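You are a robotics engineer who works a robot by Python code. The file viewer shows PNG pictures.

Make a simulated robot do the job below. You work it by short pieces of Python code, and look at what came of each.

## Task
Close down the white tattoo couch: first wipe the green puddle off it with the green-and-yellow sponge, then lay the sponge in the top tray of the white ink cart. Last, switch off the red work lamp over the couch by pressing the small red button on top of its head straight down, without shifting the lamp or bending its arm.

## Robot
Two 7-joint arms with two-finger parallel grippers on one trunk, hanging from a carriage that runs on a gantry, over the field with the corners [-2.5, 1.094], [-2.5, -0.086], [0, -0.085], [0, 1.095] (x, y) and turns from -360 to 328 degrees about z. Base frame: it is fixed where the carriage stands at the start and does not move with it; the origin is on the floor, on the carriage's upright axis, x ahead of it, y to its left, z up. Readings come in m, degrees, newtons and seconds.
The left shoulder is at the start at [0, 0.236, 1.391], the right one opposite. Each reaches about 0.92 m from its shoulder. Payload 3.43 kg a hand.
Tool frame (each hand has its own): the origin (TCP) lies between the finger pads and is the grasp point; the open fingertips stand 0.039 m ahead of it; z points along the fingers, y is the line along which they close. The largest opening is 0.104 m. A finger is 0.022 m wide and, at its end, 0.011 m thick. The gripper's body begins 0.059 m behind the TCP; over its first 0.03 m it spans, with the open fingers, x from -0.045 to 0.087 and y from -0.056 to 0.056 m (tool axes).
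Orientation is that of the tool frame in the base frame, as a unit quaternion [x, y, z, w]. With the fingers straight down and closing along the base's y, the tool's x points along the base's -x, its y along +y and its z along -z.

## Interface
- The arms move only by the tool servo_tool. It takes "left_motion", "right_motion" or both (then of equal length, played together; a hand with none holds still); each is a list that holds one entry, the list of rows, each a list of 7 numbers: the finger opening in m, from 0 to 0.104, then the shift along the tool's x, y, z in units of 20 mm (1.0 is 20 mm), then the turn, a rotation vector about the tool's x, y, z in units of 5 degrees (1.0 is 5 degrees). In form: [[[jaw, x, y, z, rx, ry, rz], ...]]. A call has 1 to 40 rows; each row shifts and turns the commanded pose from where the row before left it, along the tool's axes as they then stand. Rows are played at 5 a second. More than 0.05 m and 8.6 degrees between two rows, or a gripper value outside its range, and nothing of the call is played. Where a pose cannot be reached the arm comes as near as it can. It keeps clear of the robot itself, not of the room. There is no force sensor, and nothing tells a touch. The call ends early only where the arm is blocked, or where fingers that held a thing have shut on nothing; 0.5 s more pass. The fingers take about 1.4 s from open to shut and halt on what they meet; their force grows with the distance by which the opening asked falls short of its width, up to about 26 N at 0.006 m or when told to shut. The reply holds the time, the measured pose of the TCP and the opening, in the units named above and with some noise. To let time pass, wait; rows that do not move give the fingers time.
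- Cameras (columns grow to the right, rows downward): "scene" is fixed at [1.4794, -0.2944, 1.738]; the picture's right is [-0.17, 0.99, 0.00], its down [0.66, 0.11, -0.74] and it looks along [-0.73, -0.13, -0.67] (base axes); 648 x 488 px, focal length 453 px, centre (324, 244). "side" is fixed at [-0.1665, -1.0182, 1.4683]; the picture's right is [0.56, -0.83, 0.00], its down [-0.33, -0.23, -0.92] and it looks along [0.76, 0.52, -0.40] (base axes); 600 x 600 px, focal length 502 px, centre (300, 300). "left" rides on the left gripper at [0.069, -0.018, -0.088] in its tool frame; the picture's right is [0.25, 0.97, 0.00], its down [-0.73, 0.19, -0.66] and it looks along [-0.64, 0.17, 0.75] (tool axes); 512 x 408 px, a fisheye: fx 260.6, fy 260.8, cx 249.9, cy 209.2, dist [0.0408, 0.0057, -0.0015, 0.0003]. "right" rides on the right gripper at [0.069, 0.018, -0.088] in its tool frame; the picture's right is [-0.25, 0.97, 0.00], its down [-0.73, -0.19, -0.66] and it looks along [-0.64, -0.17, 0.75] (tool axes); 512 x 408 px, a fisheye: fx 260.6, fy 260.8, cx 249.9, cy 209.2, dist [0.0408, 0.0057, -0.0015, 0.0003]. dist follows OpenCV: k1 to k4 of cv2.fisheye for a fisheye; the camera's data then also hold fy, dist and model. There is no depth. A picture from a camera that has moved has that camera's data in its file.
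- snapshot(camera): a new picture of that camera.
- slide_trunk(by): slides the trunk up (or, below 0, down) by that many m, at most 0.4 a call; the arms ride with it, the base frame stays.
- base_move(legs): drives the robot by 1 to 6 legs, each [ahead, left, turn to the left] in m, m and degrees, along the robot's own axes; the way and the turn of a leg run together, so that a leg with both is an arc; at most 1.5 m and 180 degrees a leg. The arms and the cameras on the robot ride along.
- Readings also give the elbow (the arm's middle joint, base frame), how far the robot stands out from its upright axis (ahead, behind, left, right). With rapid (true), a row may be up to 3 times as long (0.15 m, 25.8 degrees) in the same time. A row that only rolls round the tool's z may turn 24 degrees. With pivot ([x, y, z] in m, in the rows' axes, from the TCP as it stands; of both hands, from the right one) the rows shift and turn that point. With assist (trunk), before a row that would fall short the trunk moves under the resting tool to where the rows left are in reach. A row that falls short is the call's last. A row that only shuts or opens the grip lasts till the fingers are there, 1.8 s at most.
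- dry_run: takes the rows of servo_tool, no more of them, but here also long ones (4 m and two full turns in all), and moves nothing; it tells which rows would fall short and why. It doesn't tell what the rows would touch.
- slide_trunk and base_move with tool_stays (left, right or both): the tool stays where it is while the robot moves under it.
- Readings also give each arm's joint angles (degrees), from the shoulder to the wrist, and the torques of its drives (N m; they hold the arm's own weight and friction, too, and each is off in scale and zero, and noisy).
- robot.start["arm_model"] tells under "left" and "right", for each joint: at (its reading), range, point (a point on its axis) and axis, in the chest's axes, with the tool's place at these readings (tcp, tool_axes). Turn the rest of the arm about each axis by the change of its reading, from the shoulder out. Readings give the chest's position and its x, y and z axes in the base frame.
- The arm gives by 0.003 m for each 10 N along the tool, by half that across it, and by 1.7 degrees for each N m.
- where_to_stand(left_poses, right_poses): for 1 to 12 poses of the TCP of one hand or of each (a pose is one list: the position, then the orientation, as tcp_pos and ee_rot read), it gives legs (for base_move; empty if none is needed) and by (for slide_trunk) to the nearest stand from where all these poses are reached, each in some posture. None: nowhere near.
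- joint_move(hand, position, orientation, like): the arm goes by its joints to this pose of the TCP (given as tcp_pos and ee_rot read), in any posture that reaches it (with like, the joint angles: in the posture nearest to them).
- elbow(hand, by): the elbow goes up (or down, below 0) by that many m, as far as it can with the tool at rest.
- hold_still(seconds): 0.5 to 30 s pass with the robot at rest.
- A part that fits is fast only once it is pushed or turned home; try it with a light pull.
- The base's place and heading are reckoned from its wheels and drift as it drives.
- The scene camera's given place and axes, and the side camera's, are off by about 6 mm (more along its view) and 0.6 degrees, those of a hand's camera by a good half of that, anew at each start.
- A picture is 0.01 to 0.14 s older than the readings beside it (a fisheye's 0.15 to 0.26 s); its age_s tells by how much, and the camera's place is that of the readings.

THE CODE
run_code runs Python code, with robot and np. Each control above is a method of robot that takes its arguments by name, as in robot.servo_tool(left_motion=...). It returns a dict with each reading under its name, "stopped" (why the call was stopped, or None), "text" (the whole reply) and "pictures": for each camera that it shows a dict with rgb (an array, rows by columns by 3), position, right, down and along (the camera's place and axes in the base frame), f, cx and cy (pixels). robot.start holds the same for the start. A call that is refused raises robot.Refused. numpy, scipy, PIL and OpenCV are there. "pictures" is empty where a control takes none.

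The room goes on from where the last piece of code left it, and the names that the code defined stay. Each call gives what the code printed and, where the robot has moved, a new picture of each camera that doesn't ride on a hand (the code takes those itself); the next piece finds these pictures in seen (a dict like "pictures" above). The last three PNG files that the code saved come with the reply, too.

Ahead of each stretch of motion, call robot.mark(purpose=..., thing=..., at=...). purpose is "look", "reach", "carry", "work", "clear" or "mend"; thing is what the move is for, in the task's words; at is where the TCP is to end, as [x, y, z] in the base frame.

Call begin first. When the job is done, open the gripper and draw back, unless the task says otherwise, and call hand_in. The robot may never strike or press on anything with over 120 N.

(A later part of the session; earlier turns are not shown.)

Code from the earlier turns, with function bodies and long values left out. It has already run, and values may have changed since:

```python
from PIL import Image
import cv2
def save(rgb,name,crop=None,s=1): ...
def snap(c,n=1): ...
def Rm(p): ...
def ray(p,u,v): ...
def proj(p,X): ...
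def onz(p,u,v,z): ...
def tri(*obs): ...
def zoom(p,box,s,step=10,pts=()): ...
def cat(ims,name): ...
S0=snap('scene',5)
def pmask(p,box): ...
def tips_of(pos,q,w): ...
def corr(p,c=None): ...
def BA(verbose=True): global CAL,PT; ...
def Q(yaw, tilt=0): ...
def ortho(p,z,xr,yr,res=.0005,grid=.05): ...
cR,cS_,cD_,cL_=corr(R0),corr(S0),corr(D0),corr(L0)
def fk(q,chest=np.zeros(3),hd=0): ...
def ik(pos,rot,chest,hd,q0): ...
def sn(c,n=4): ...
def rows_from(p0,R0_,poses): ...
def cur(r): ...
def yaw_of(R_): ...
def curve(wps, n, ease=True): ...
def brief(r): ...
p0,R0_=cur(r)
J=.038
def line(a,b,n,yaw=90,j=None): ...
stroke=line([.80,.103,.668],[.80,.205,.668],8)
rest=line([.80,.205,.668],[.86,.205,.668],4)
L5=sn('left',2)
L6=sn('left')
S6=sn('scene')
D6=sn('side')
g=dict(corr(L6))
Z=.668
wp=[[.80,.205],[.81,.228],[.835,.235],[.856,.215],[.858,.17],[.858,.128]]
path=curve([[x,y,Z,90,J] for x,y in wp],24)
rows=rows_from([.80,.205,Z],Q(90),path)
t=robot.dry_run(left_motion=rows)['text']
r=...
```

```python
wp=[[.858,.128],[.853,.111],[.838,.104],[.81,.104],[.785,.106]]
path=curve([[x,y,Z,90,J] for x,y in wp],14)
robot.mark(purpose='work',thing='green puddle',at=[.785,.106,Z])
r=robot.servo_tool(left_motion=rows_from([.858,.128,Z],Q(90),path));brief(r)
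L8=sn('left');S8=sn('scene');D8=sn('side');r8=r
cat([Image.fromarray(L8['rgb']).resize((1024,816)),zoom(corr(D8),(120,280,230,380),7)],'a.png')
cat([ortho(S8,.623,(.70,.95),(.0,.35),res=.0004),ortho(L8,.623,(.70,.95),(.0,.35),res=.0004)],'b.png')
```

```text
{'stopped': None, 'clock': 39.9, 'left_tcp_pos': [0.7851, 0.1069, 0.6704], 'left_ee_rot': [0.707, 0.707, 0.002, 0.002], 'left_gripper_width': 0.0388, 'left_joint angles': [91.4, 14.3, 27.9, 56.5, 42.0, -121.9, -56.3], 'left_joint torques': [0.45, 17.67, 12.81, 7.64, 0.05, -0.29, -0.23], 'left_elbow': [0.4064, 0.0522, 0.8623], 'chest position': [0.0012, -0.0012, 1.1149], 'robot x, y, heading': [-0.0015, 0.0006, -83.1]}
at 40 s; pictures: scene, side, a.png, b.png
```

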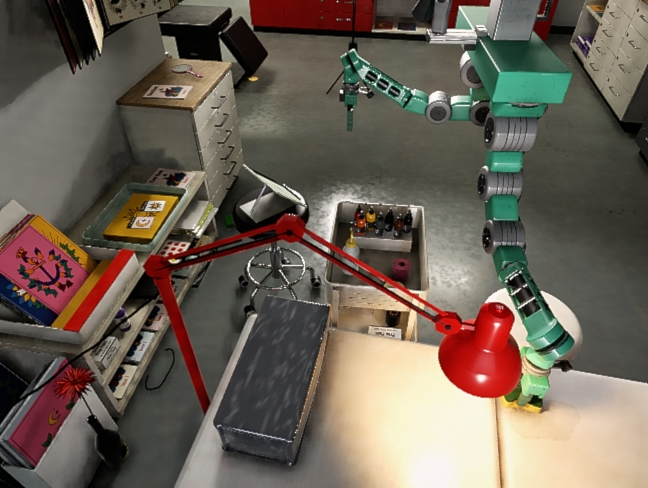

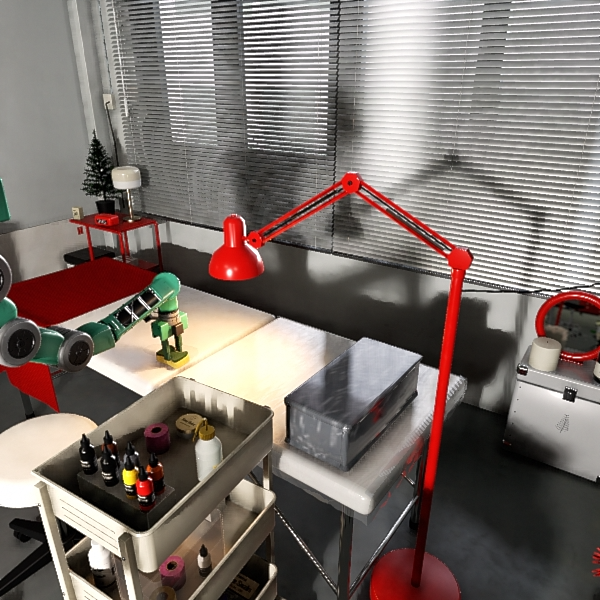

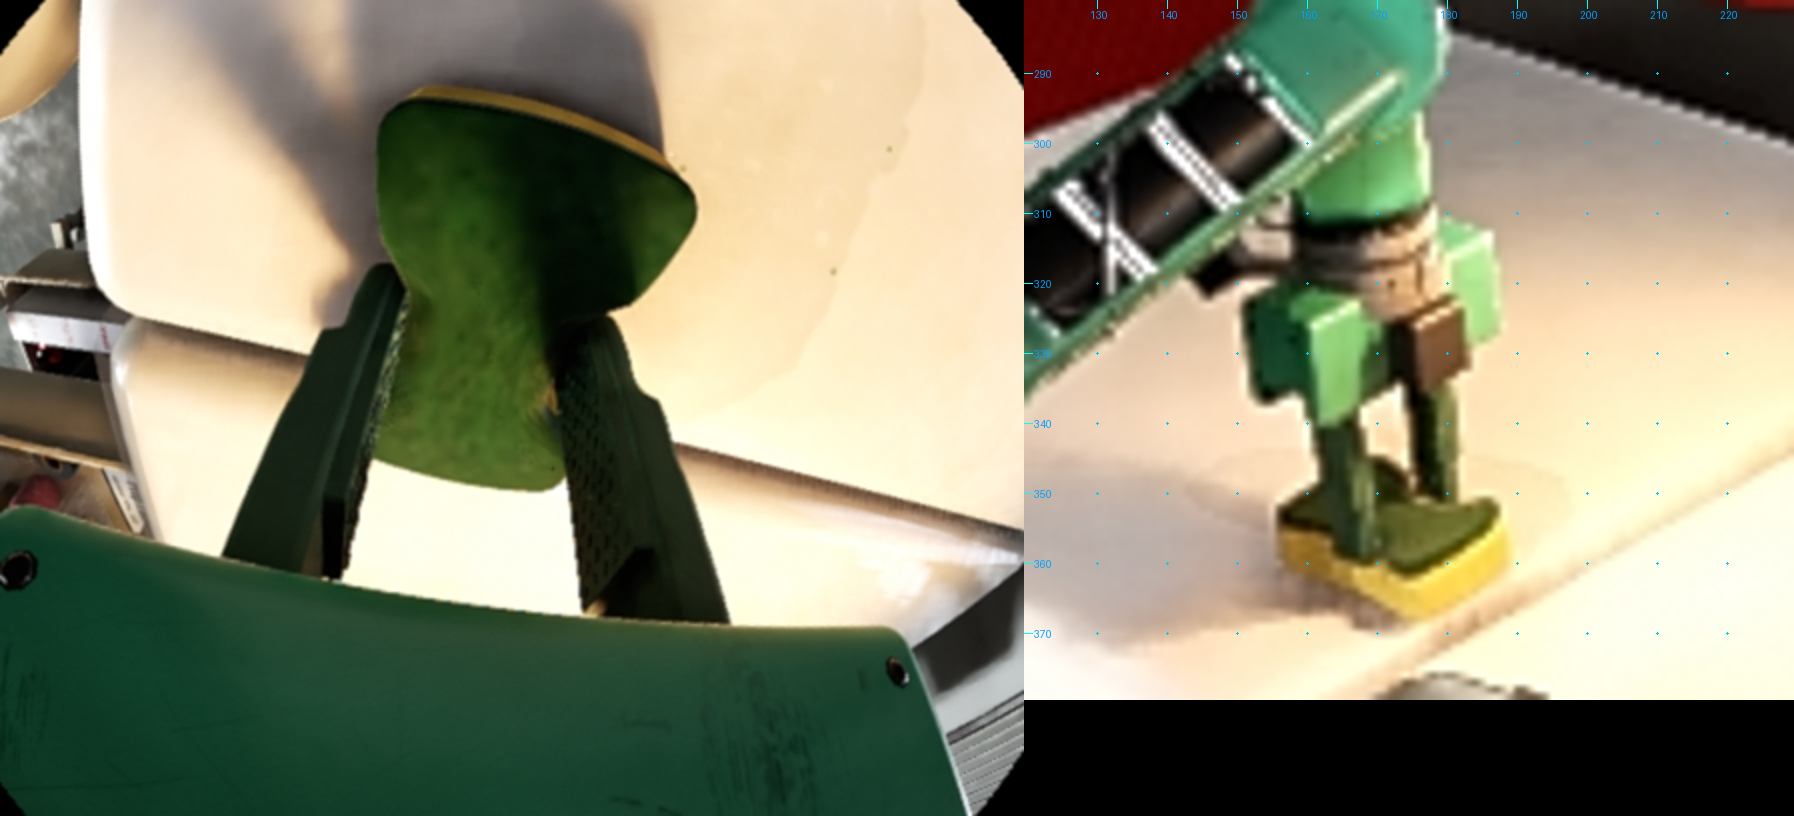

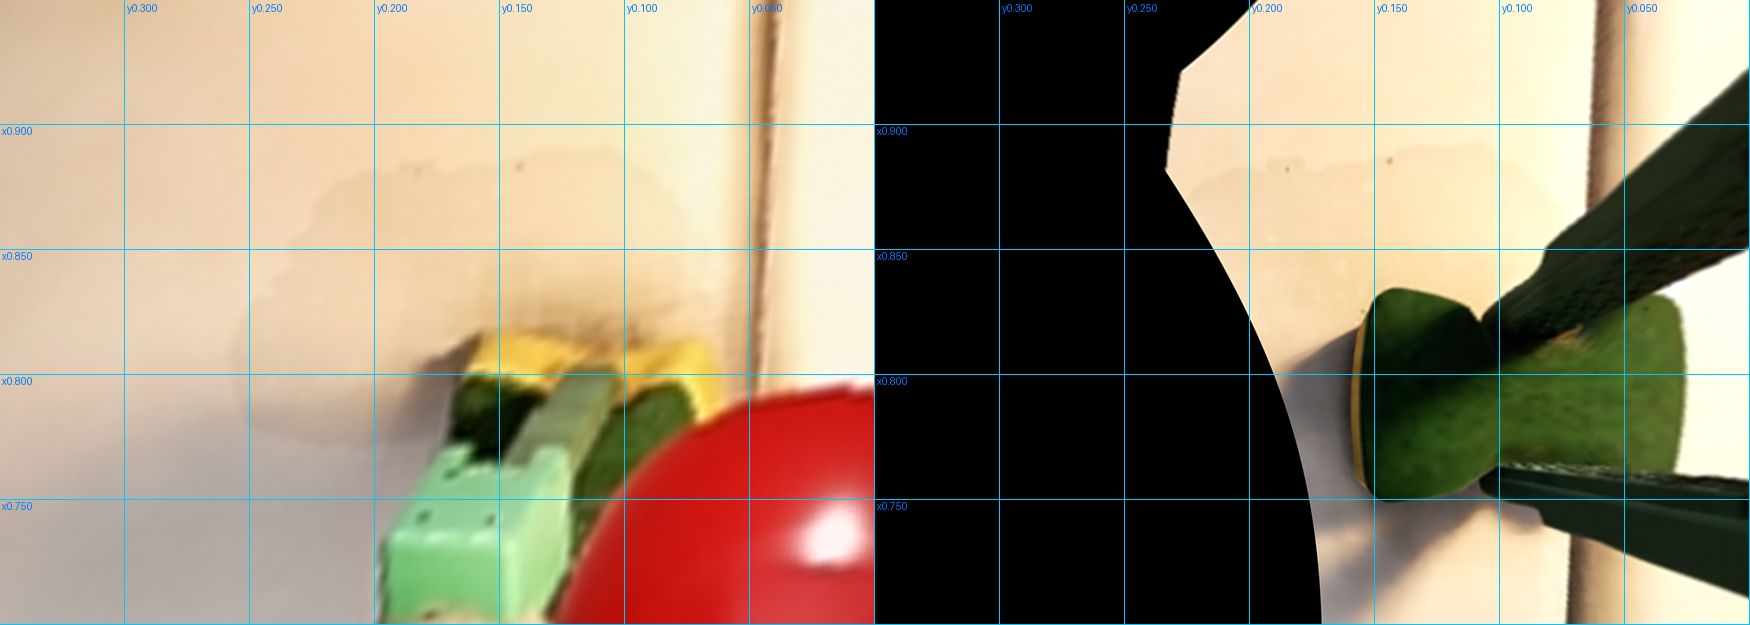

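```python
S8=sn('scene',12);L8=sn('left',12)
def enh(p,xr=(.74,.93),yr=(.05,.30),res=.0003):
    a=np.array(ortho(p,.623,xr,yr,res=res,grid=10)).astype(float)+1
    bg=np.stack([cv2.medianBlur(a[...,i].clip(0,255).astype(np.uint8),201) for i in range(3)],-1).astype(float)+1
    return Image.fromarray(np.clip(150+(a/bg-1)*1100,0,255).astype(np.uint8))
cat([enh(S8),enh(L8)],'a.png')
def col(p,X):
    u,v=proj(corr(p),X).round().astype(int);return p['rgb'][v-1:v+2,u-1:u+2].reshape(-1,3).mean(0)
for X in([.86,.2],[.87,.215],[.88,.11],[.82,.245],[.9,.2],[.9,.11],[.86,.26],[.85,.13]):
    print(X,col(S0,X+[.623]).round(),col(S8,X+[.623]).round(),(col(S8,X+[.623])/col(S0,X+[.623])).round(3))
```

```text
[0.86, 0.2] [219. 199. 155.] [239. 208. 166.] [1.093 1.044 1.069]
[0.87, 0.215] [248. 224. 197.] [238. 207. 169.] [0.959 0.925 0.859]
[0.88, 0.11] [249. 238. 206.] [248. 226. 183.] [0.997 0.951 0.887]
[0.82, 0.245] [245. 221. 196.] [235. 209. 179.] [0.958 0.943 0.913]
[0.9, 0.2] [247. 225. 197.] [245. 215. 178.] [0.991 0.959 0.904]
[0.9, 0.11] [248. 239. 208.] [249. 233. 191.] [1.001 0.975 0.92 ]
[0.86, 0.26] [242. 217. 192.] [238. 211. 182.] [0.986 0.975 0.947]
[0.85, 0.13] [212. 202. 140.] [248. 217. 172.] [1.169 1.074 1.229]
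at 40 s; pictures: a.png
```

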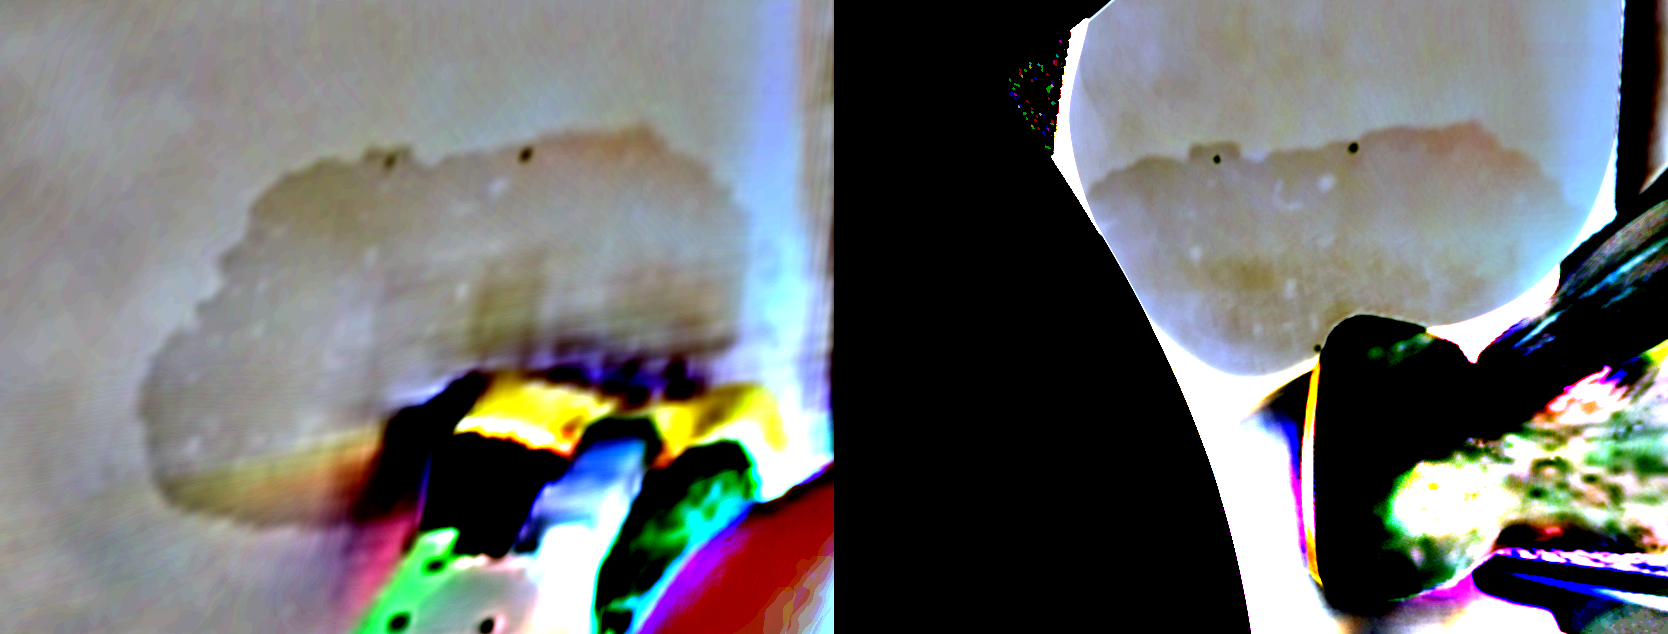

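```python
wp=[[.785,.106],[.82,.14],[.875,.168]]
path=curve([[x,y,Z,90,J] for x,y in wp],12)
rows=rows_from([.785,.106,Z],Q(90),path)
t=robot.dry_run(left_motion=rows)['text'];print(t)
if 'every row' in t:
    robot.mark(purpose='work',thing='green puddle',at=[.875,.168,Z])
    r=robot.servo_tool(left_motion=rows);brief(r)
    L9=sn('left');S9=sn('scene');D9=sn('side');r9=r
    cat([Image.fromarray(L9['rgb']).resize((1024,816)),zoom(corr(D9),(120,280,230,380),7)],'a.png')
    cat([ortho(S9,.623,(.70,.95),(.0,.35),res=.0004),ortho(L9,.623,(.70,.95),(.0,.35),res=.0004)],'b.png')
```

```text
every row is in reach
{'stopped': None, 'clock': 42.7, 'left_tcp_pos': [0.8721, 0.1693, 0.6699], 'left_ee_rot': [0.708, 0.707, 0.0, 0.0], 'left_gripper_width': 0.0388, 'left_joint angles': [95.6, 51.6, 6.0, 26.5, 31.5, -101.6, -71.0], 'left_joint torques': [0.1, 25.29, 14.5, 8.37, 0.12, 0.58, -0.19], 'left_elbow': [0.5088, 0.0904, 0.9608], 'chest position': [0.0007, -0.0011, 1.1149], 'robot x, y, heading': [-0.0015, 0.0006, -83.0]}
at 43 s; pictures: scene, side, a.png, b.png
```

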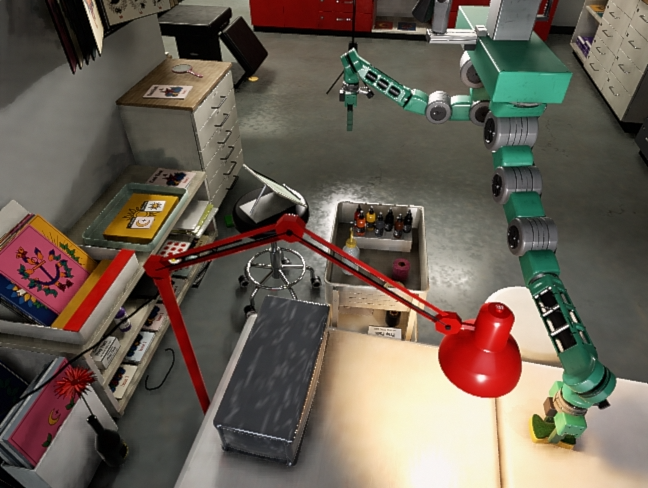

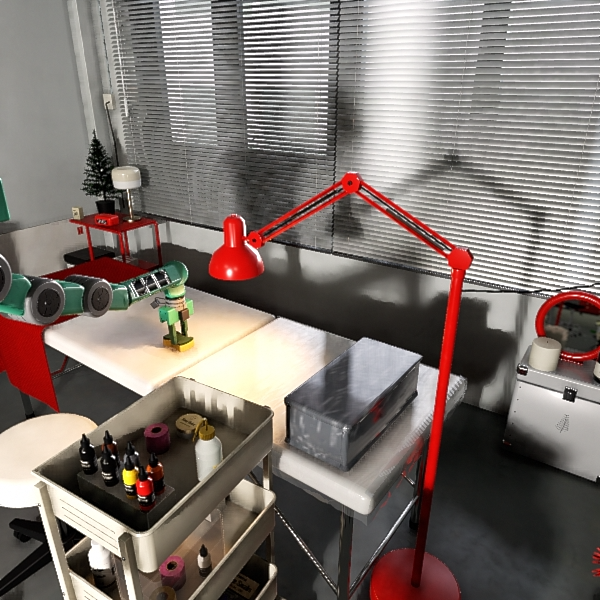

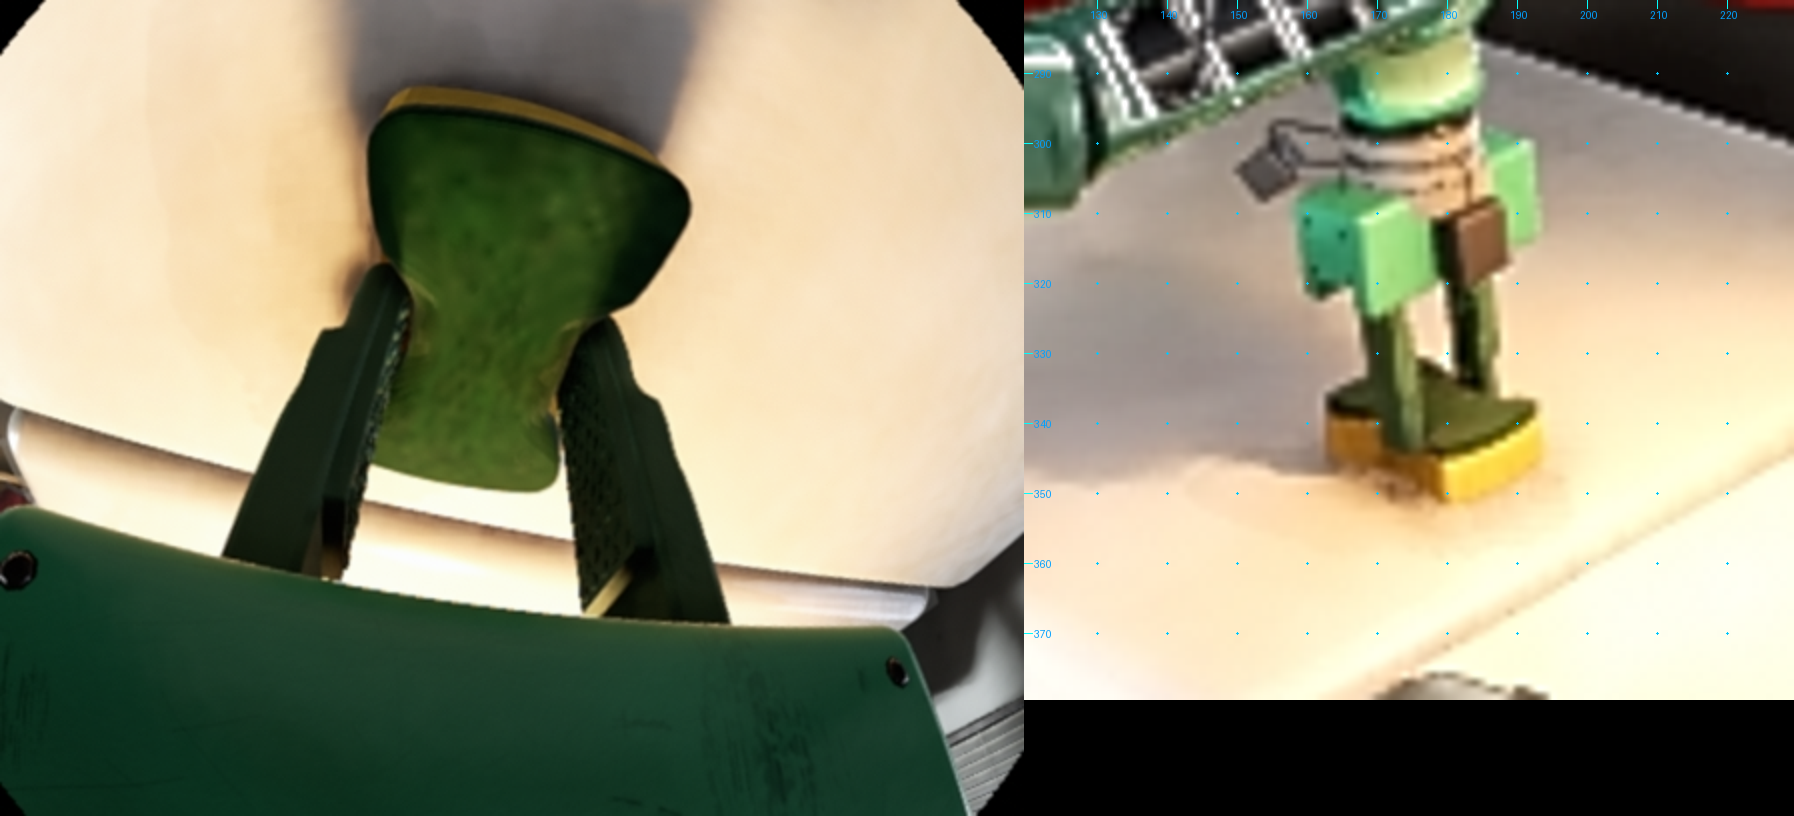

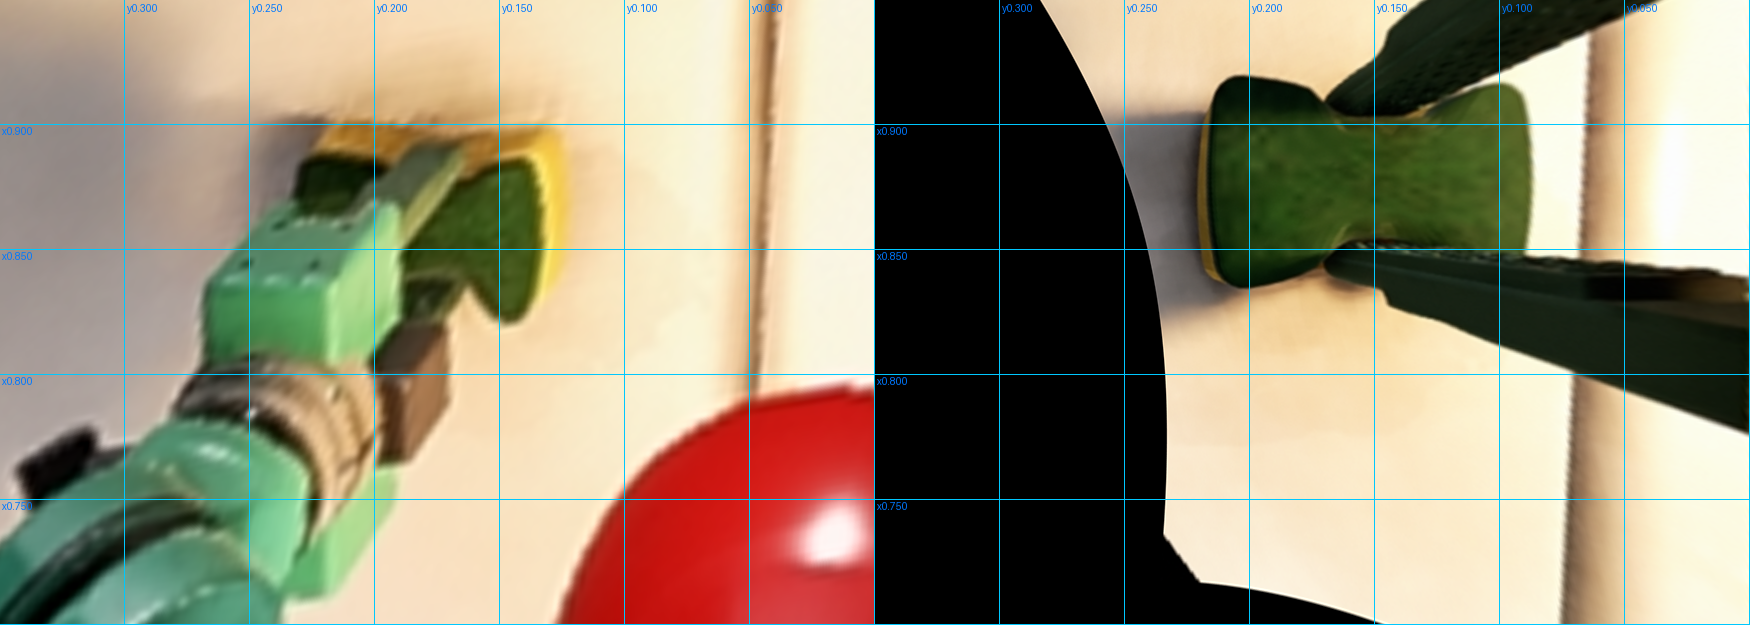

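```python
wp=[[.875,.168,Z,90,J],[.865,.164,.70,90,J],[.79,.125,.765,90,J],[.69,0.0,.83,92,J],[.605,-.18,.858,94,J],[.515,-.343,.84,95,J]]
path=curve(wp,24)
rows=rows_from([.875,.168,Z],Q(90),path);print(np.linalg.norm(np.array(rows[0])[:,1:4],axis=1).max())
q=np.array(r['left_joint angles'])
for p,R_,j in path[::3]+[path[-1],([.515,-.343,.728],Q(95),0)]:
    q,e=ik(p,R_,np.array([0,0,1.115]),-83.1,q);print(np.round(p,3),q.round(),round(e,1),fk(q,np.array([0,0,1.115]),-83.1)[2][3:5].round(3).tolist())
t=robot.dry_run(left_motion=rows)['text'];print(t)
if 'every row' in t:
    robot.mark(purpose='carry',thing='green-and-yellow sponge',at=[.513,-.343,.728])
    r=robot.servo_tool(left_motion=rows);brief(r)
    L10=sn('left');S10=sn('scene',8);D10=sn('side');r10=r
    p0,R0_=cur(r)
    fp=[np.r_[p0[:2],.679]+R0_.apply([a*.047,b*.032,0]) for a in(-1,1) for b in(-1,1)]
    g=dict(corr(L10));g['rgb']=(255*(L10['rgb']/255.)**.7).astype(np.uint8)
    cat([zoom(g,(0,0,512,330),2.4,step=40,pts=fp+[PT['tape'],PT['tin'],PT['cap']]),zoom(corr(D10),(130,320,290,500),4,pts=fp)],'a.png')
    cat([ortho(S10,.623,(.70,.95),(.0,.35),res=.0004),enh(S10)],'b.png')
```

```text
2.4523812488134658
[0.873 0.167 0.678] [  95.   50.    8.   28.   32. -104.  -70.] 0.0 [[0.508, 0.088, 0.957], [0.623, 0.113, 0.911]]
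[0.856 0.16  0.713] [  95.   39.   19.   37.   39. -116.  -63.] 0.0 [[0.486, 0.082, 0.934], [0.607, 0.107, 0.907]]
[0.796 0.129 0.761] [  93.   16.   40.   51.   51. -136.  -49.] 0.0 [[0.431, 0.064, 0.901], [0.555, 0.086, 0.9]]
[0.721 0.048 0.813] [  85.  -10.   69.   56.   64. -153.  -27.] 0.0 [[0.363, 0.033, 0.905], [0.489, 0.039, 0.921]]
[ 0.652 -0.075  0.847] [  69.  -31.   91.   56.   69. -158.   -5.] 0.0 [[0.308, 0.01, 0.928], [0.429, -0.02, 0.948]]
[ 0.596 -0.197  0.858] [  51.  -33.   95.   54.   69. -159.   15.] 0.0 [[0.296, -0.01, 0.937], [0.402, -0.076, 0.957]]
[ 0.551 -0.28   0.852] [  39.  -28.   94.   50.   66. -155.   25.] 0.0 [[0.296, -0.032, 0.939], [0.385, -0.119, 0.957]]
[ 0.525 -0.325  0.844] [  33.  -24.   91.   47.   63. -152.   29.] 0.0 [[0.297, -0.048, 0.939], [0.377, -0.145, 0.954]]
[ 0.515 -0.343  0.84 ] [  30.  -21.   89.   46.   62. -150.   30.] 0.0 [[0.298, -0.056, 0.938], [0.373, -0.156, 0.952]]
[ 0.515 -0.343  0.728] [  30.  -22.   73.   51.   47. -129.   15.] 0.0 [[0.289, -0.044, 0.894], [0.365, -0.144, 0.885]]
every row is in reach
{'stopped': None, 'clock': 48.2, 'left_tcp_pos': [0.5131, -0.3424, 0.8402], 'left_ee_rot': [0.676, 0.737, 0.004, 0.0], 'left_gripper_width': 0.0388, 'left_joint angles': [30.0, -20.2, 86.3, 48.7, 64.6, -153.7, 32.9], 'left_joint torques': [-0.09, 14.85, 15.66, 9.14, 0.11, 0.28, -0.22], 'left_elbow': [0.2964, -0.0571, 0.9308], 'chest position': [0.0002, -0.001, 1.1123], 'robot x, y, heading': [-0.0015, 0.0006, -83.1]}
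at 48 s; pictures: scene, side, a.png, b.png
```

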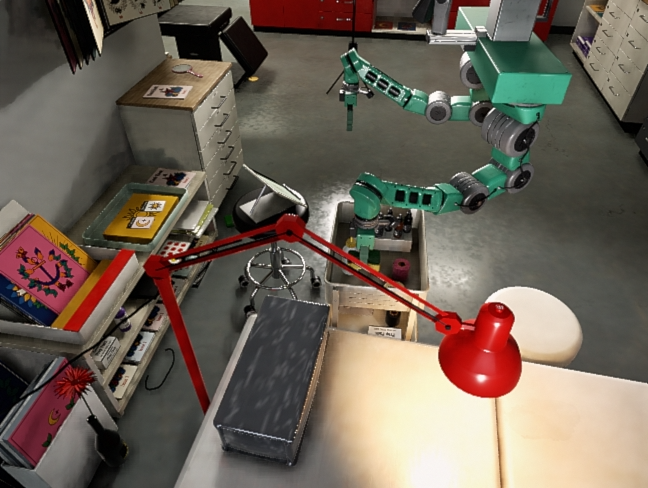

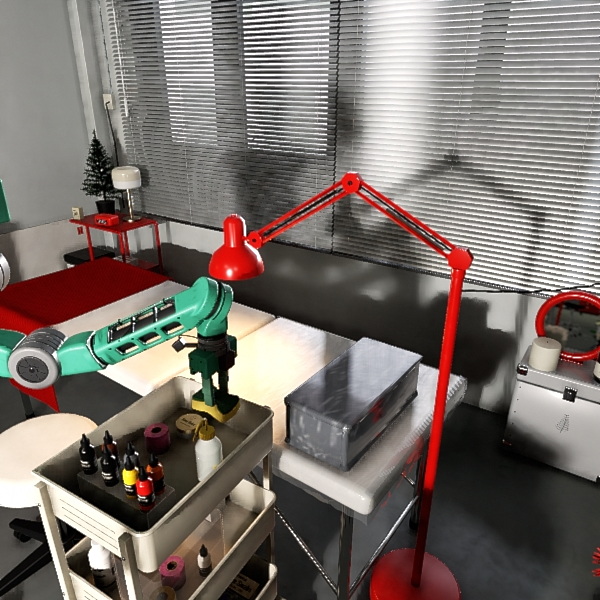

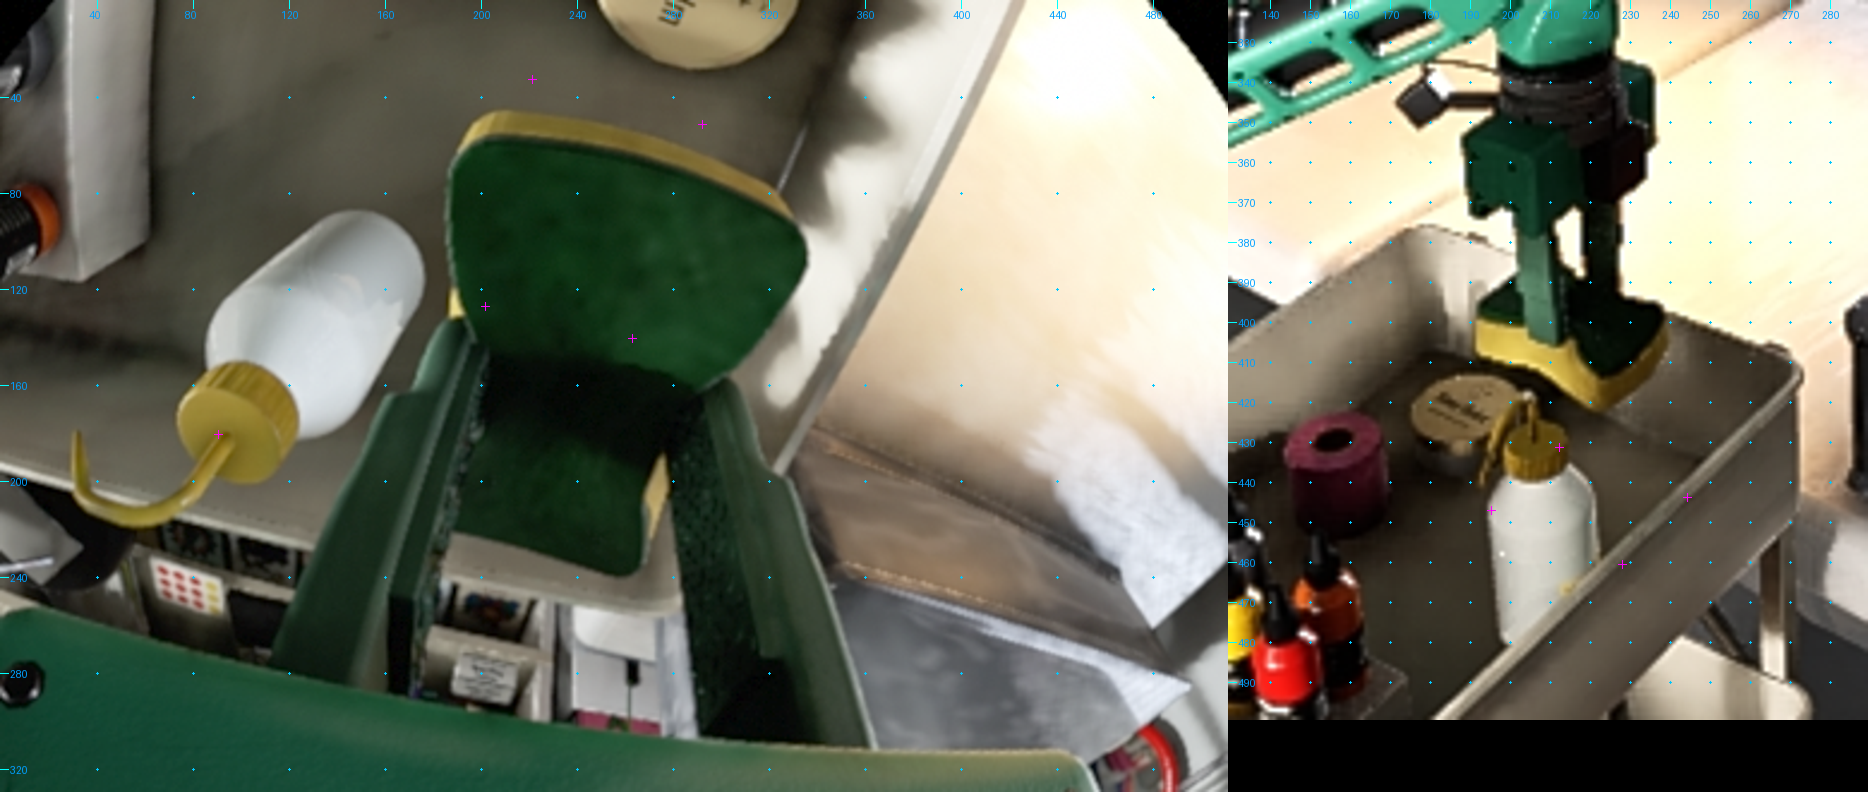

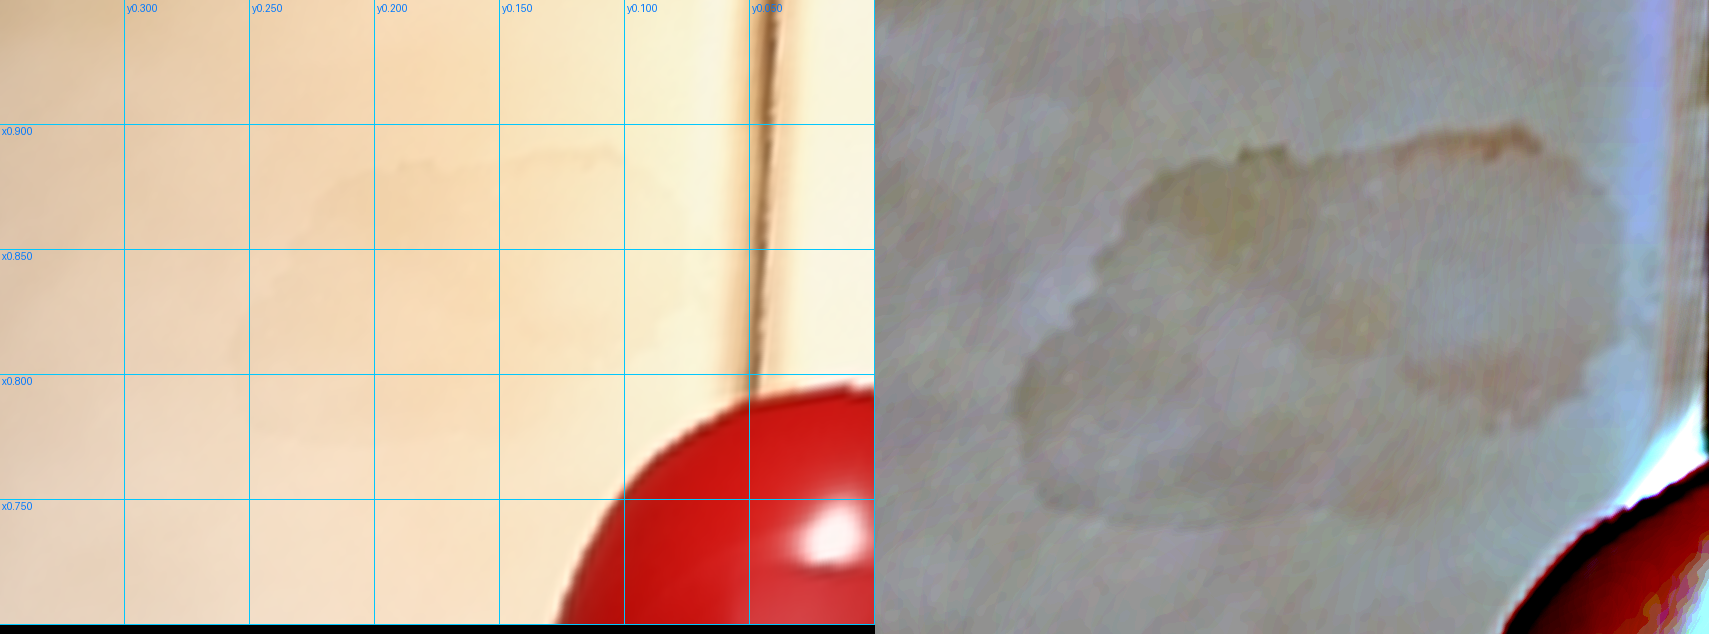

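```python
c=corr(L10);T,e=tri((c,33.5,116.5),(cD_,174,489));print(T,e)
for z in(.67,.675,.68,.685,.69):print(z,proj(c,[T[0],T[1],z]).round(1),onz(c,61,101,z).round(3),'wall foot',onz(c,329,66,z).round(3),onz(cR,265,108,z).round(3))
print('rim',onz(c,390,58,.772).round(3))
path=line([.515,-.343,.84],[.515,-.343,.729],9,yaw=95)
r=robot.servo_tool(left_motion=rows_from([.515,-.343,.84],Q(95),path));brief(r)
L11=sn('left');D11=sn('side');r11=r
g=dict(corr(L11));g['rgb']=(255*(L11['rgb']/255.)**.7).astype(np.uint8)
cat([zoom(g,(0,0,512,330),2.4,step=40,pts=fp+[PT['cap']]),zoom(corr(D11),(130,320,290,500),4,pts=fp)],'a.png')
```

```text
[ 0.3249 -0.3967  0.7287] [[-0.9, -1.0], [0.7, -0.0]]
0.67 [65.7 94.7] [ 0.318 -0.405  0.67 ] wall foot [ 0.581 -0.292  0.67 ] [ 0.585 -0.315  0.67 ]
0.675 [63.2 96.2] [ 0.322 -0.403  0.675] wall foot [ 0.579 -0.292  0.675] [ 0.584 -0.314  0.675]
0.68 [60.6 97.7] [ 0.325 -0.4    0.68 ] wall foot [ 0.577 -0.291  0.68 ] [ 0.582 -0.314  0.68 ]
0.685 [58.  99.3] [ 0.329 -0.398  0.685] wall foot [ 0.576 -0.291  0.685] [ 0.58  -0.314  0.685]
0.69 [ 55.4 100.9] [ 0.332 -0.396  0.69 ] wall foot [ 0.574 -0.291  0.69 ] [ 0.578 -0.314  0.69 ]
rim [ 0.578 -0.265  0.772]
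{'stopped': None, 'clock': 50.4, 'left_tcp_pos': [0.5122, -0.3435, 0.7294], 'left_ee_rot': [0.677, 0.736, 0.002, 0.0], 'left_gripper_width': 0.0388, 'left_joint angles': [29.9, -19.4, 67.5, 57.3, 49.0, -133.5, 17.3], 'left_joint torques': [-0.05, 14.27, 13.94, 8.12, 0.11, 0.33, -0.22], 'left_elbow': [0.2896, -0.0448, 0.8806], 'chest position': [0.0004, -0.0009, 1.1123], 'robot x, y, heading': [-0.0015, 0.0006, -83.1]}
at 50 s; pictures: scene, side, a.png
```

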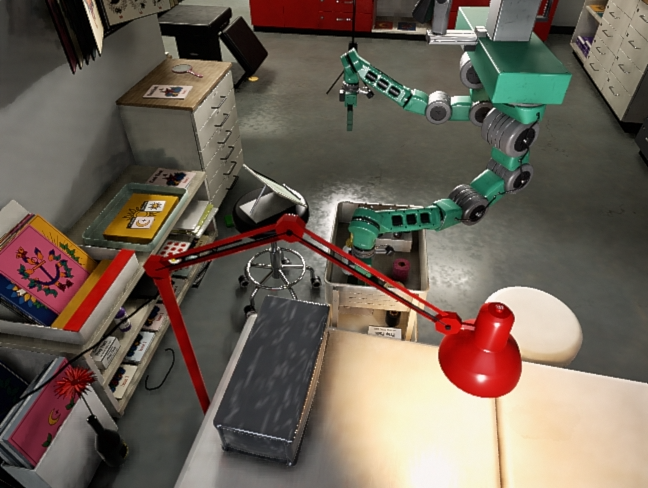

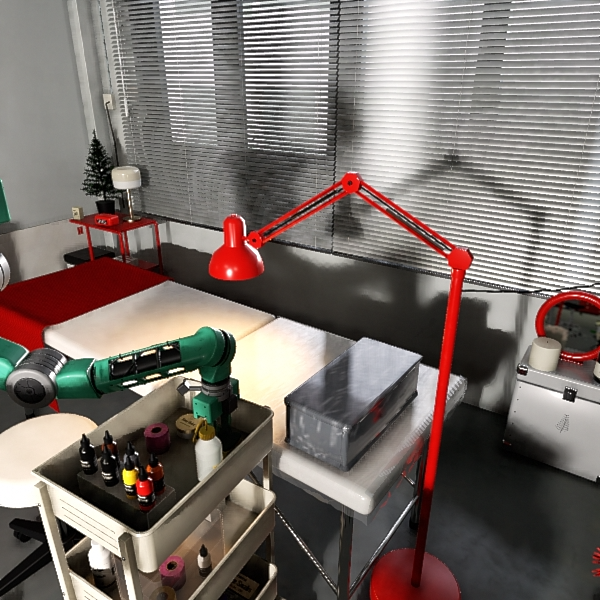

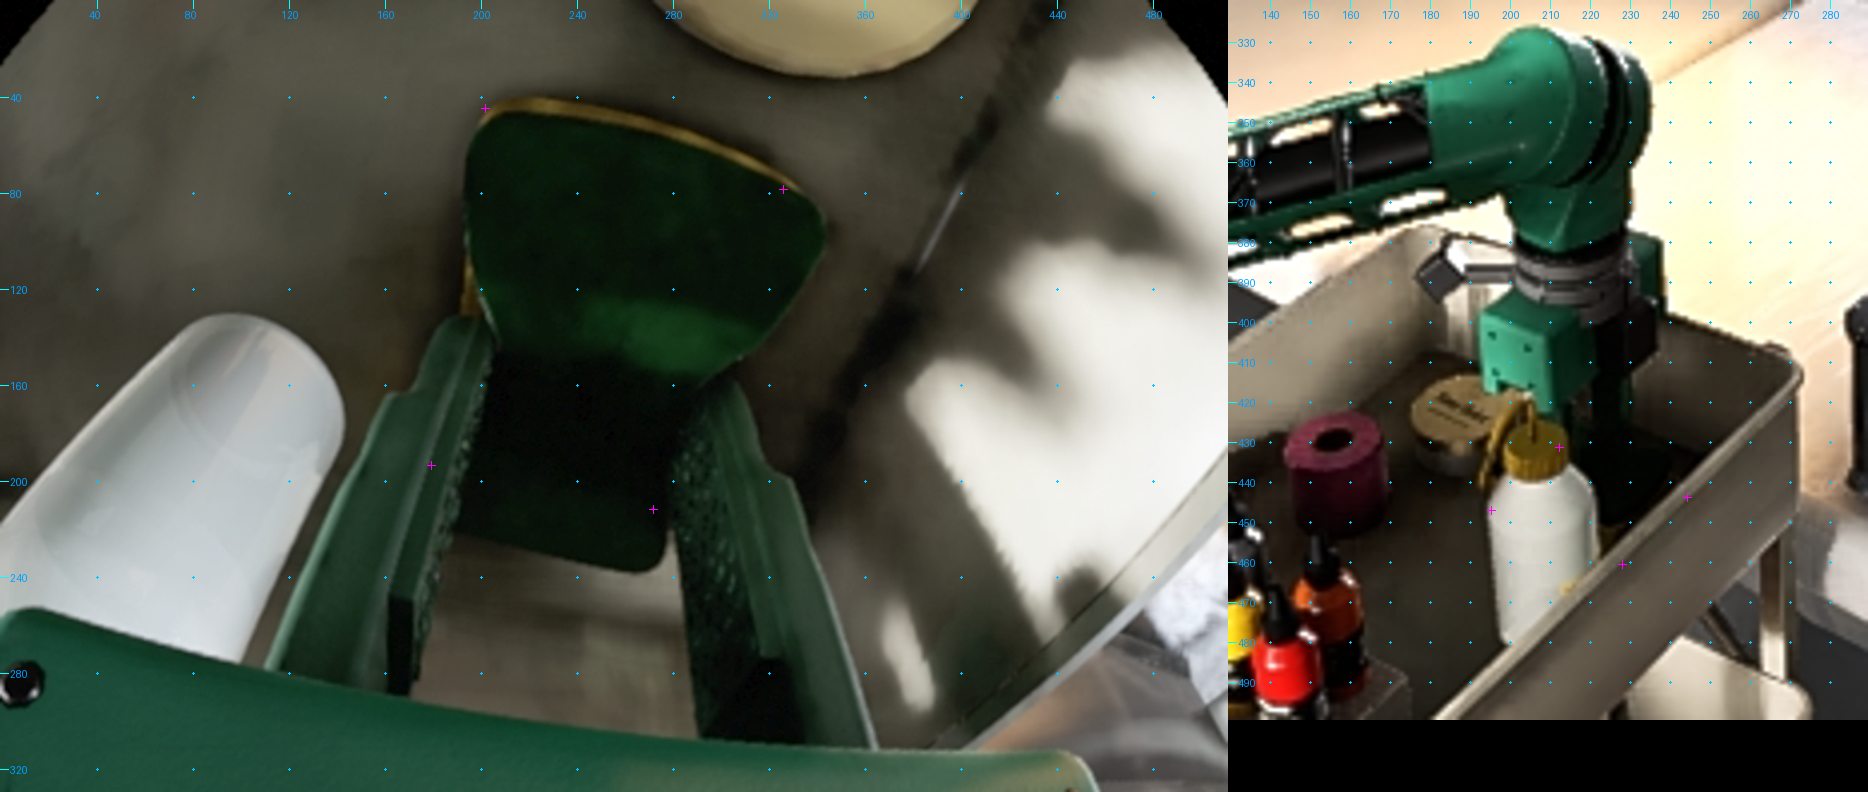

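```python
robot.mark(purpose='clear',thing='green-and-yellow sponge',at=[.513,-.343,1.03])
r=robot.servo_tool(left_motion=[[[.078,0,0,0,0,0,0]]]);brief(r)
L12=sn('left',2)
if r['left_gripper_width']>.073:
    r=robot.slide_trunk(by=.30);brief(r)
L13=sn('left');D13=sn('side');S13=sn('scene');r13=r
save((255*(np.hstack([L12['rgb'],L13['rgb']])/255.)**.7).astype(np.uint8),'a.png',s=1.7)
cat([zoom(corr(S13),(470,290,530,340),14,step=5,pts=[PT['button']]),zoom(corr(D13),(210,195,260,240),16,step=5,pts=[PT['button']])],'b.png')
```

```text
{'stopped': None, 'clock': 51.5, 'left_tcp_pos': [0.5133, -0.3435, 0.7274], 'left_ee_rot': [0.677, 0.736, 0.003, -0.001], 'left_gripper_width': 0.0782, 'left_joint angles': [29.9, -19.4, 67.3, 57.3, 48.9, -133.3, 17.2], 'left_joint torques': [-0.38, 14.98, 15.38, 9.18, 0.15, 0.2, -0.17], 'left_elbow': [0.2896, -0.0448, 0.8806], 'chest position': [0.0003, -0.0009, 1.1122], 'robot x, y, heading': [-0.0015, 0.0006, -83.1]}
{'stopped': None, 'clock': 55.9, 'left_tcp_pos': [0.5127, -0.3436, 1.0269], 'left_ee_rot': [0.677, 0.736, 0.003, -0.001], 'left_gripper_width': 0.0782, 'left_joint angles': [29.9, -19.3, 67.3, 57.3, 48.9, -133.4, 17.3], 'left_joint torques': [-0.28, 14.61, 15.65, 8.96, 0.11, 0.29, -0.22], 'left_elbow': [0.2883, -0.0472, 1.1757], 'chest position': [0.0003, 0.0, 1.4118], 'robot x, y, heading': [-0.0015, 0.0006, -83.1]}
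at 56 s; pictures: scene, side, a.png, b.png
```

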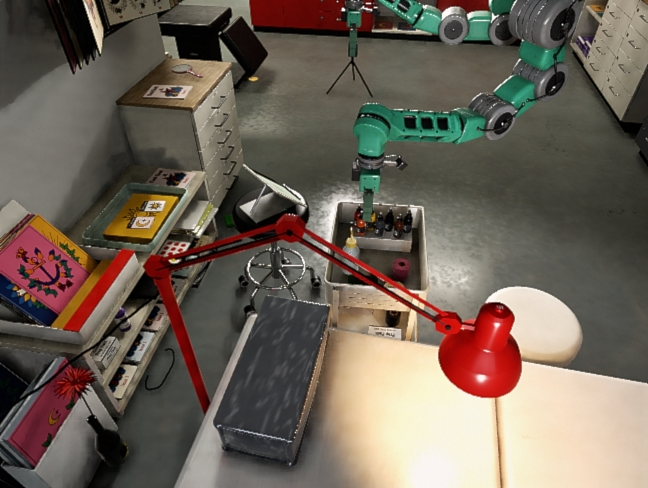

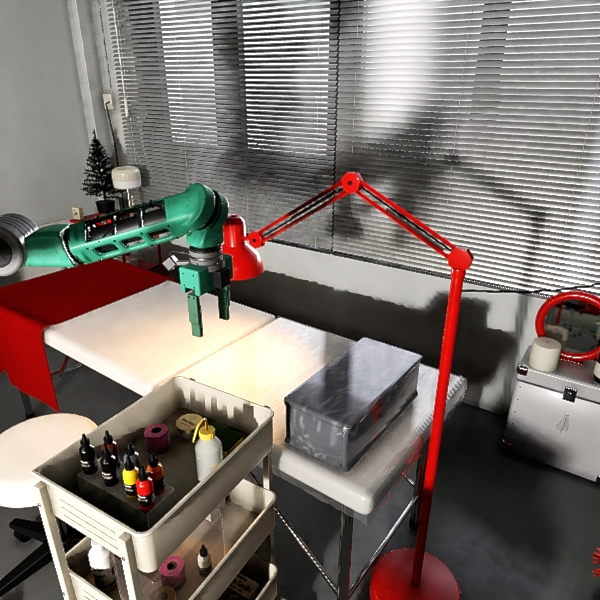

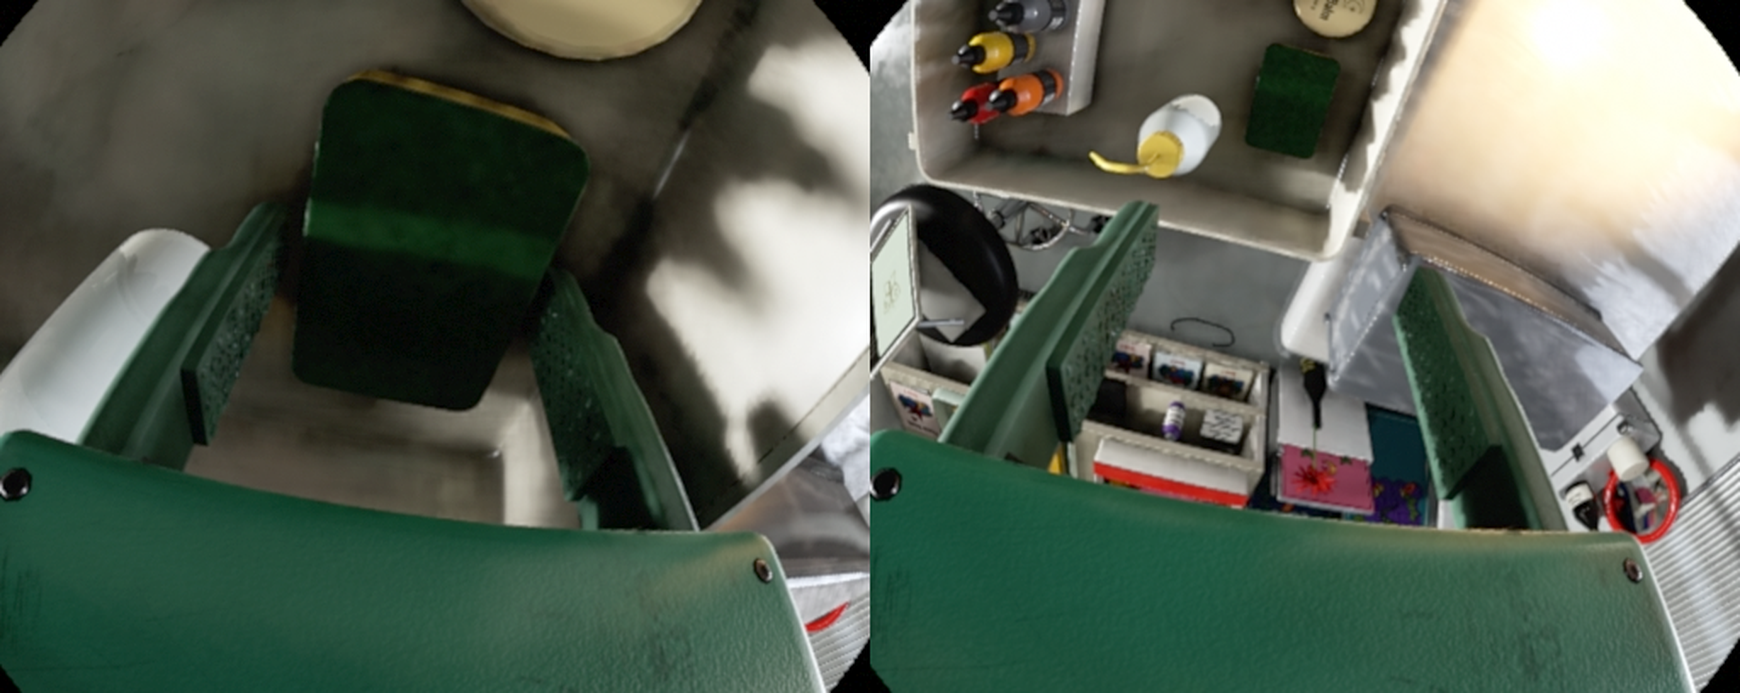

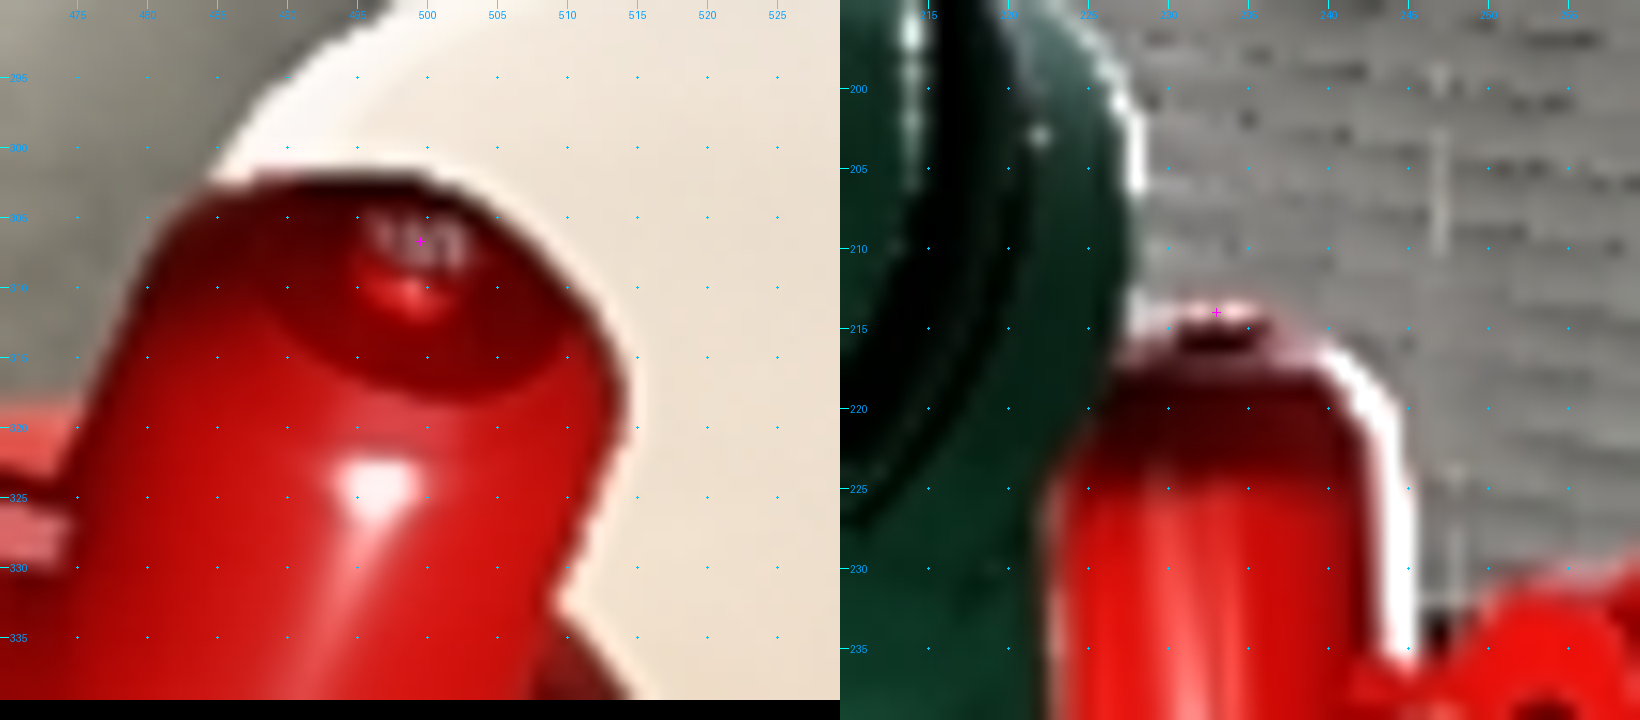

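```python
p0,R0_=cur(r)
wp=[[*p0,yaw_of(R0_),.078],[.68,-.2,1.14,92,.02],[.83,-.105,1.192,90,0],[.909,-.074,1.175,90,0]]
path=curve(wp,20);path=[(p,R_,j if j>.014 else 0.) for p,R_,j in path]
rows=rows_from(p0,R0_,path)
t=robot.dry_run(left_motion=rows)['text'];print(t)
if 'every row' in t:
    robot.mark(purpose='reach',thing='small red button of the red work lamp',at=[.909,-.074,1.175])
    r=robot.servo_tool(left_motion=rows);brief(r)
    L14=sn('left');D14=sn('side');S14=sn('scene');r14=r
    tp=tips_of(r['left_tcp_pos'],r['left_ee_rot'],.02)
    zoom(corr(L14),(140,40,380,260),4.5,step=20,pts=[PT['button']]+tp).save('a.png')
    cat([zoom(corr(S14),(465,260,545,340),11,step=5,pts=[PT['button']]+tp),zoom(corr(D14),(205,180,260,235),16,step=5,pts=[PT['button']]+tp)],'b.png')
```

```text
every row is in reach
{'stopped': None, 'clock': 60.4, 'left_tcp_pos': [0.9062, -0.0702, 1.1764], 'left_ee_rot': [0.705, 0.709, -0.001, 0.0], 'left_gripper_width': 0.0, 'left_joint angles': [74.8, 59.8, 21.5, 21.2, 46.2, -128.7, -35.1], 'left_joint torques': [-0.45, 28.77, 16.56, 9.35, 0.07, 0.28, -0.2], 'left_elbow': [0.5381, -0.0158, 1.346], 'chest position': [0.0003, -0.0004, 1.4145], 'robot x, y, heading': [-0.0015, 0.0006, -83.1]}
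at 60 s; pictures: scene, side, a.png, b.png
```

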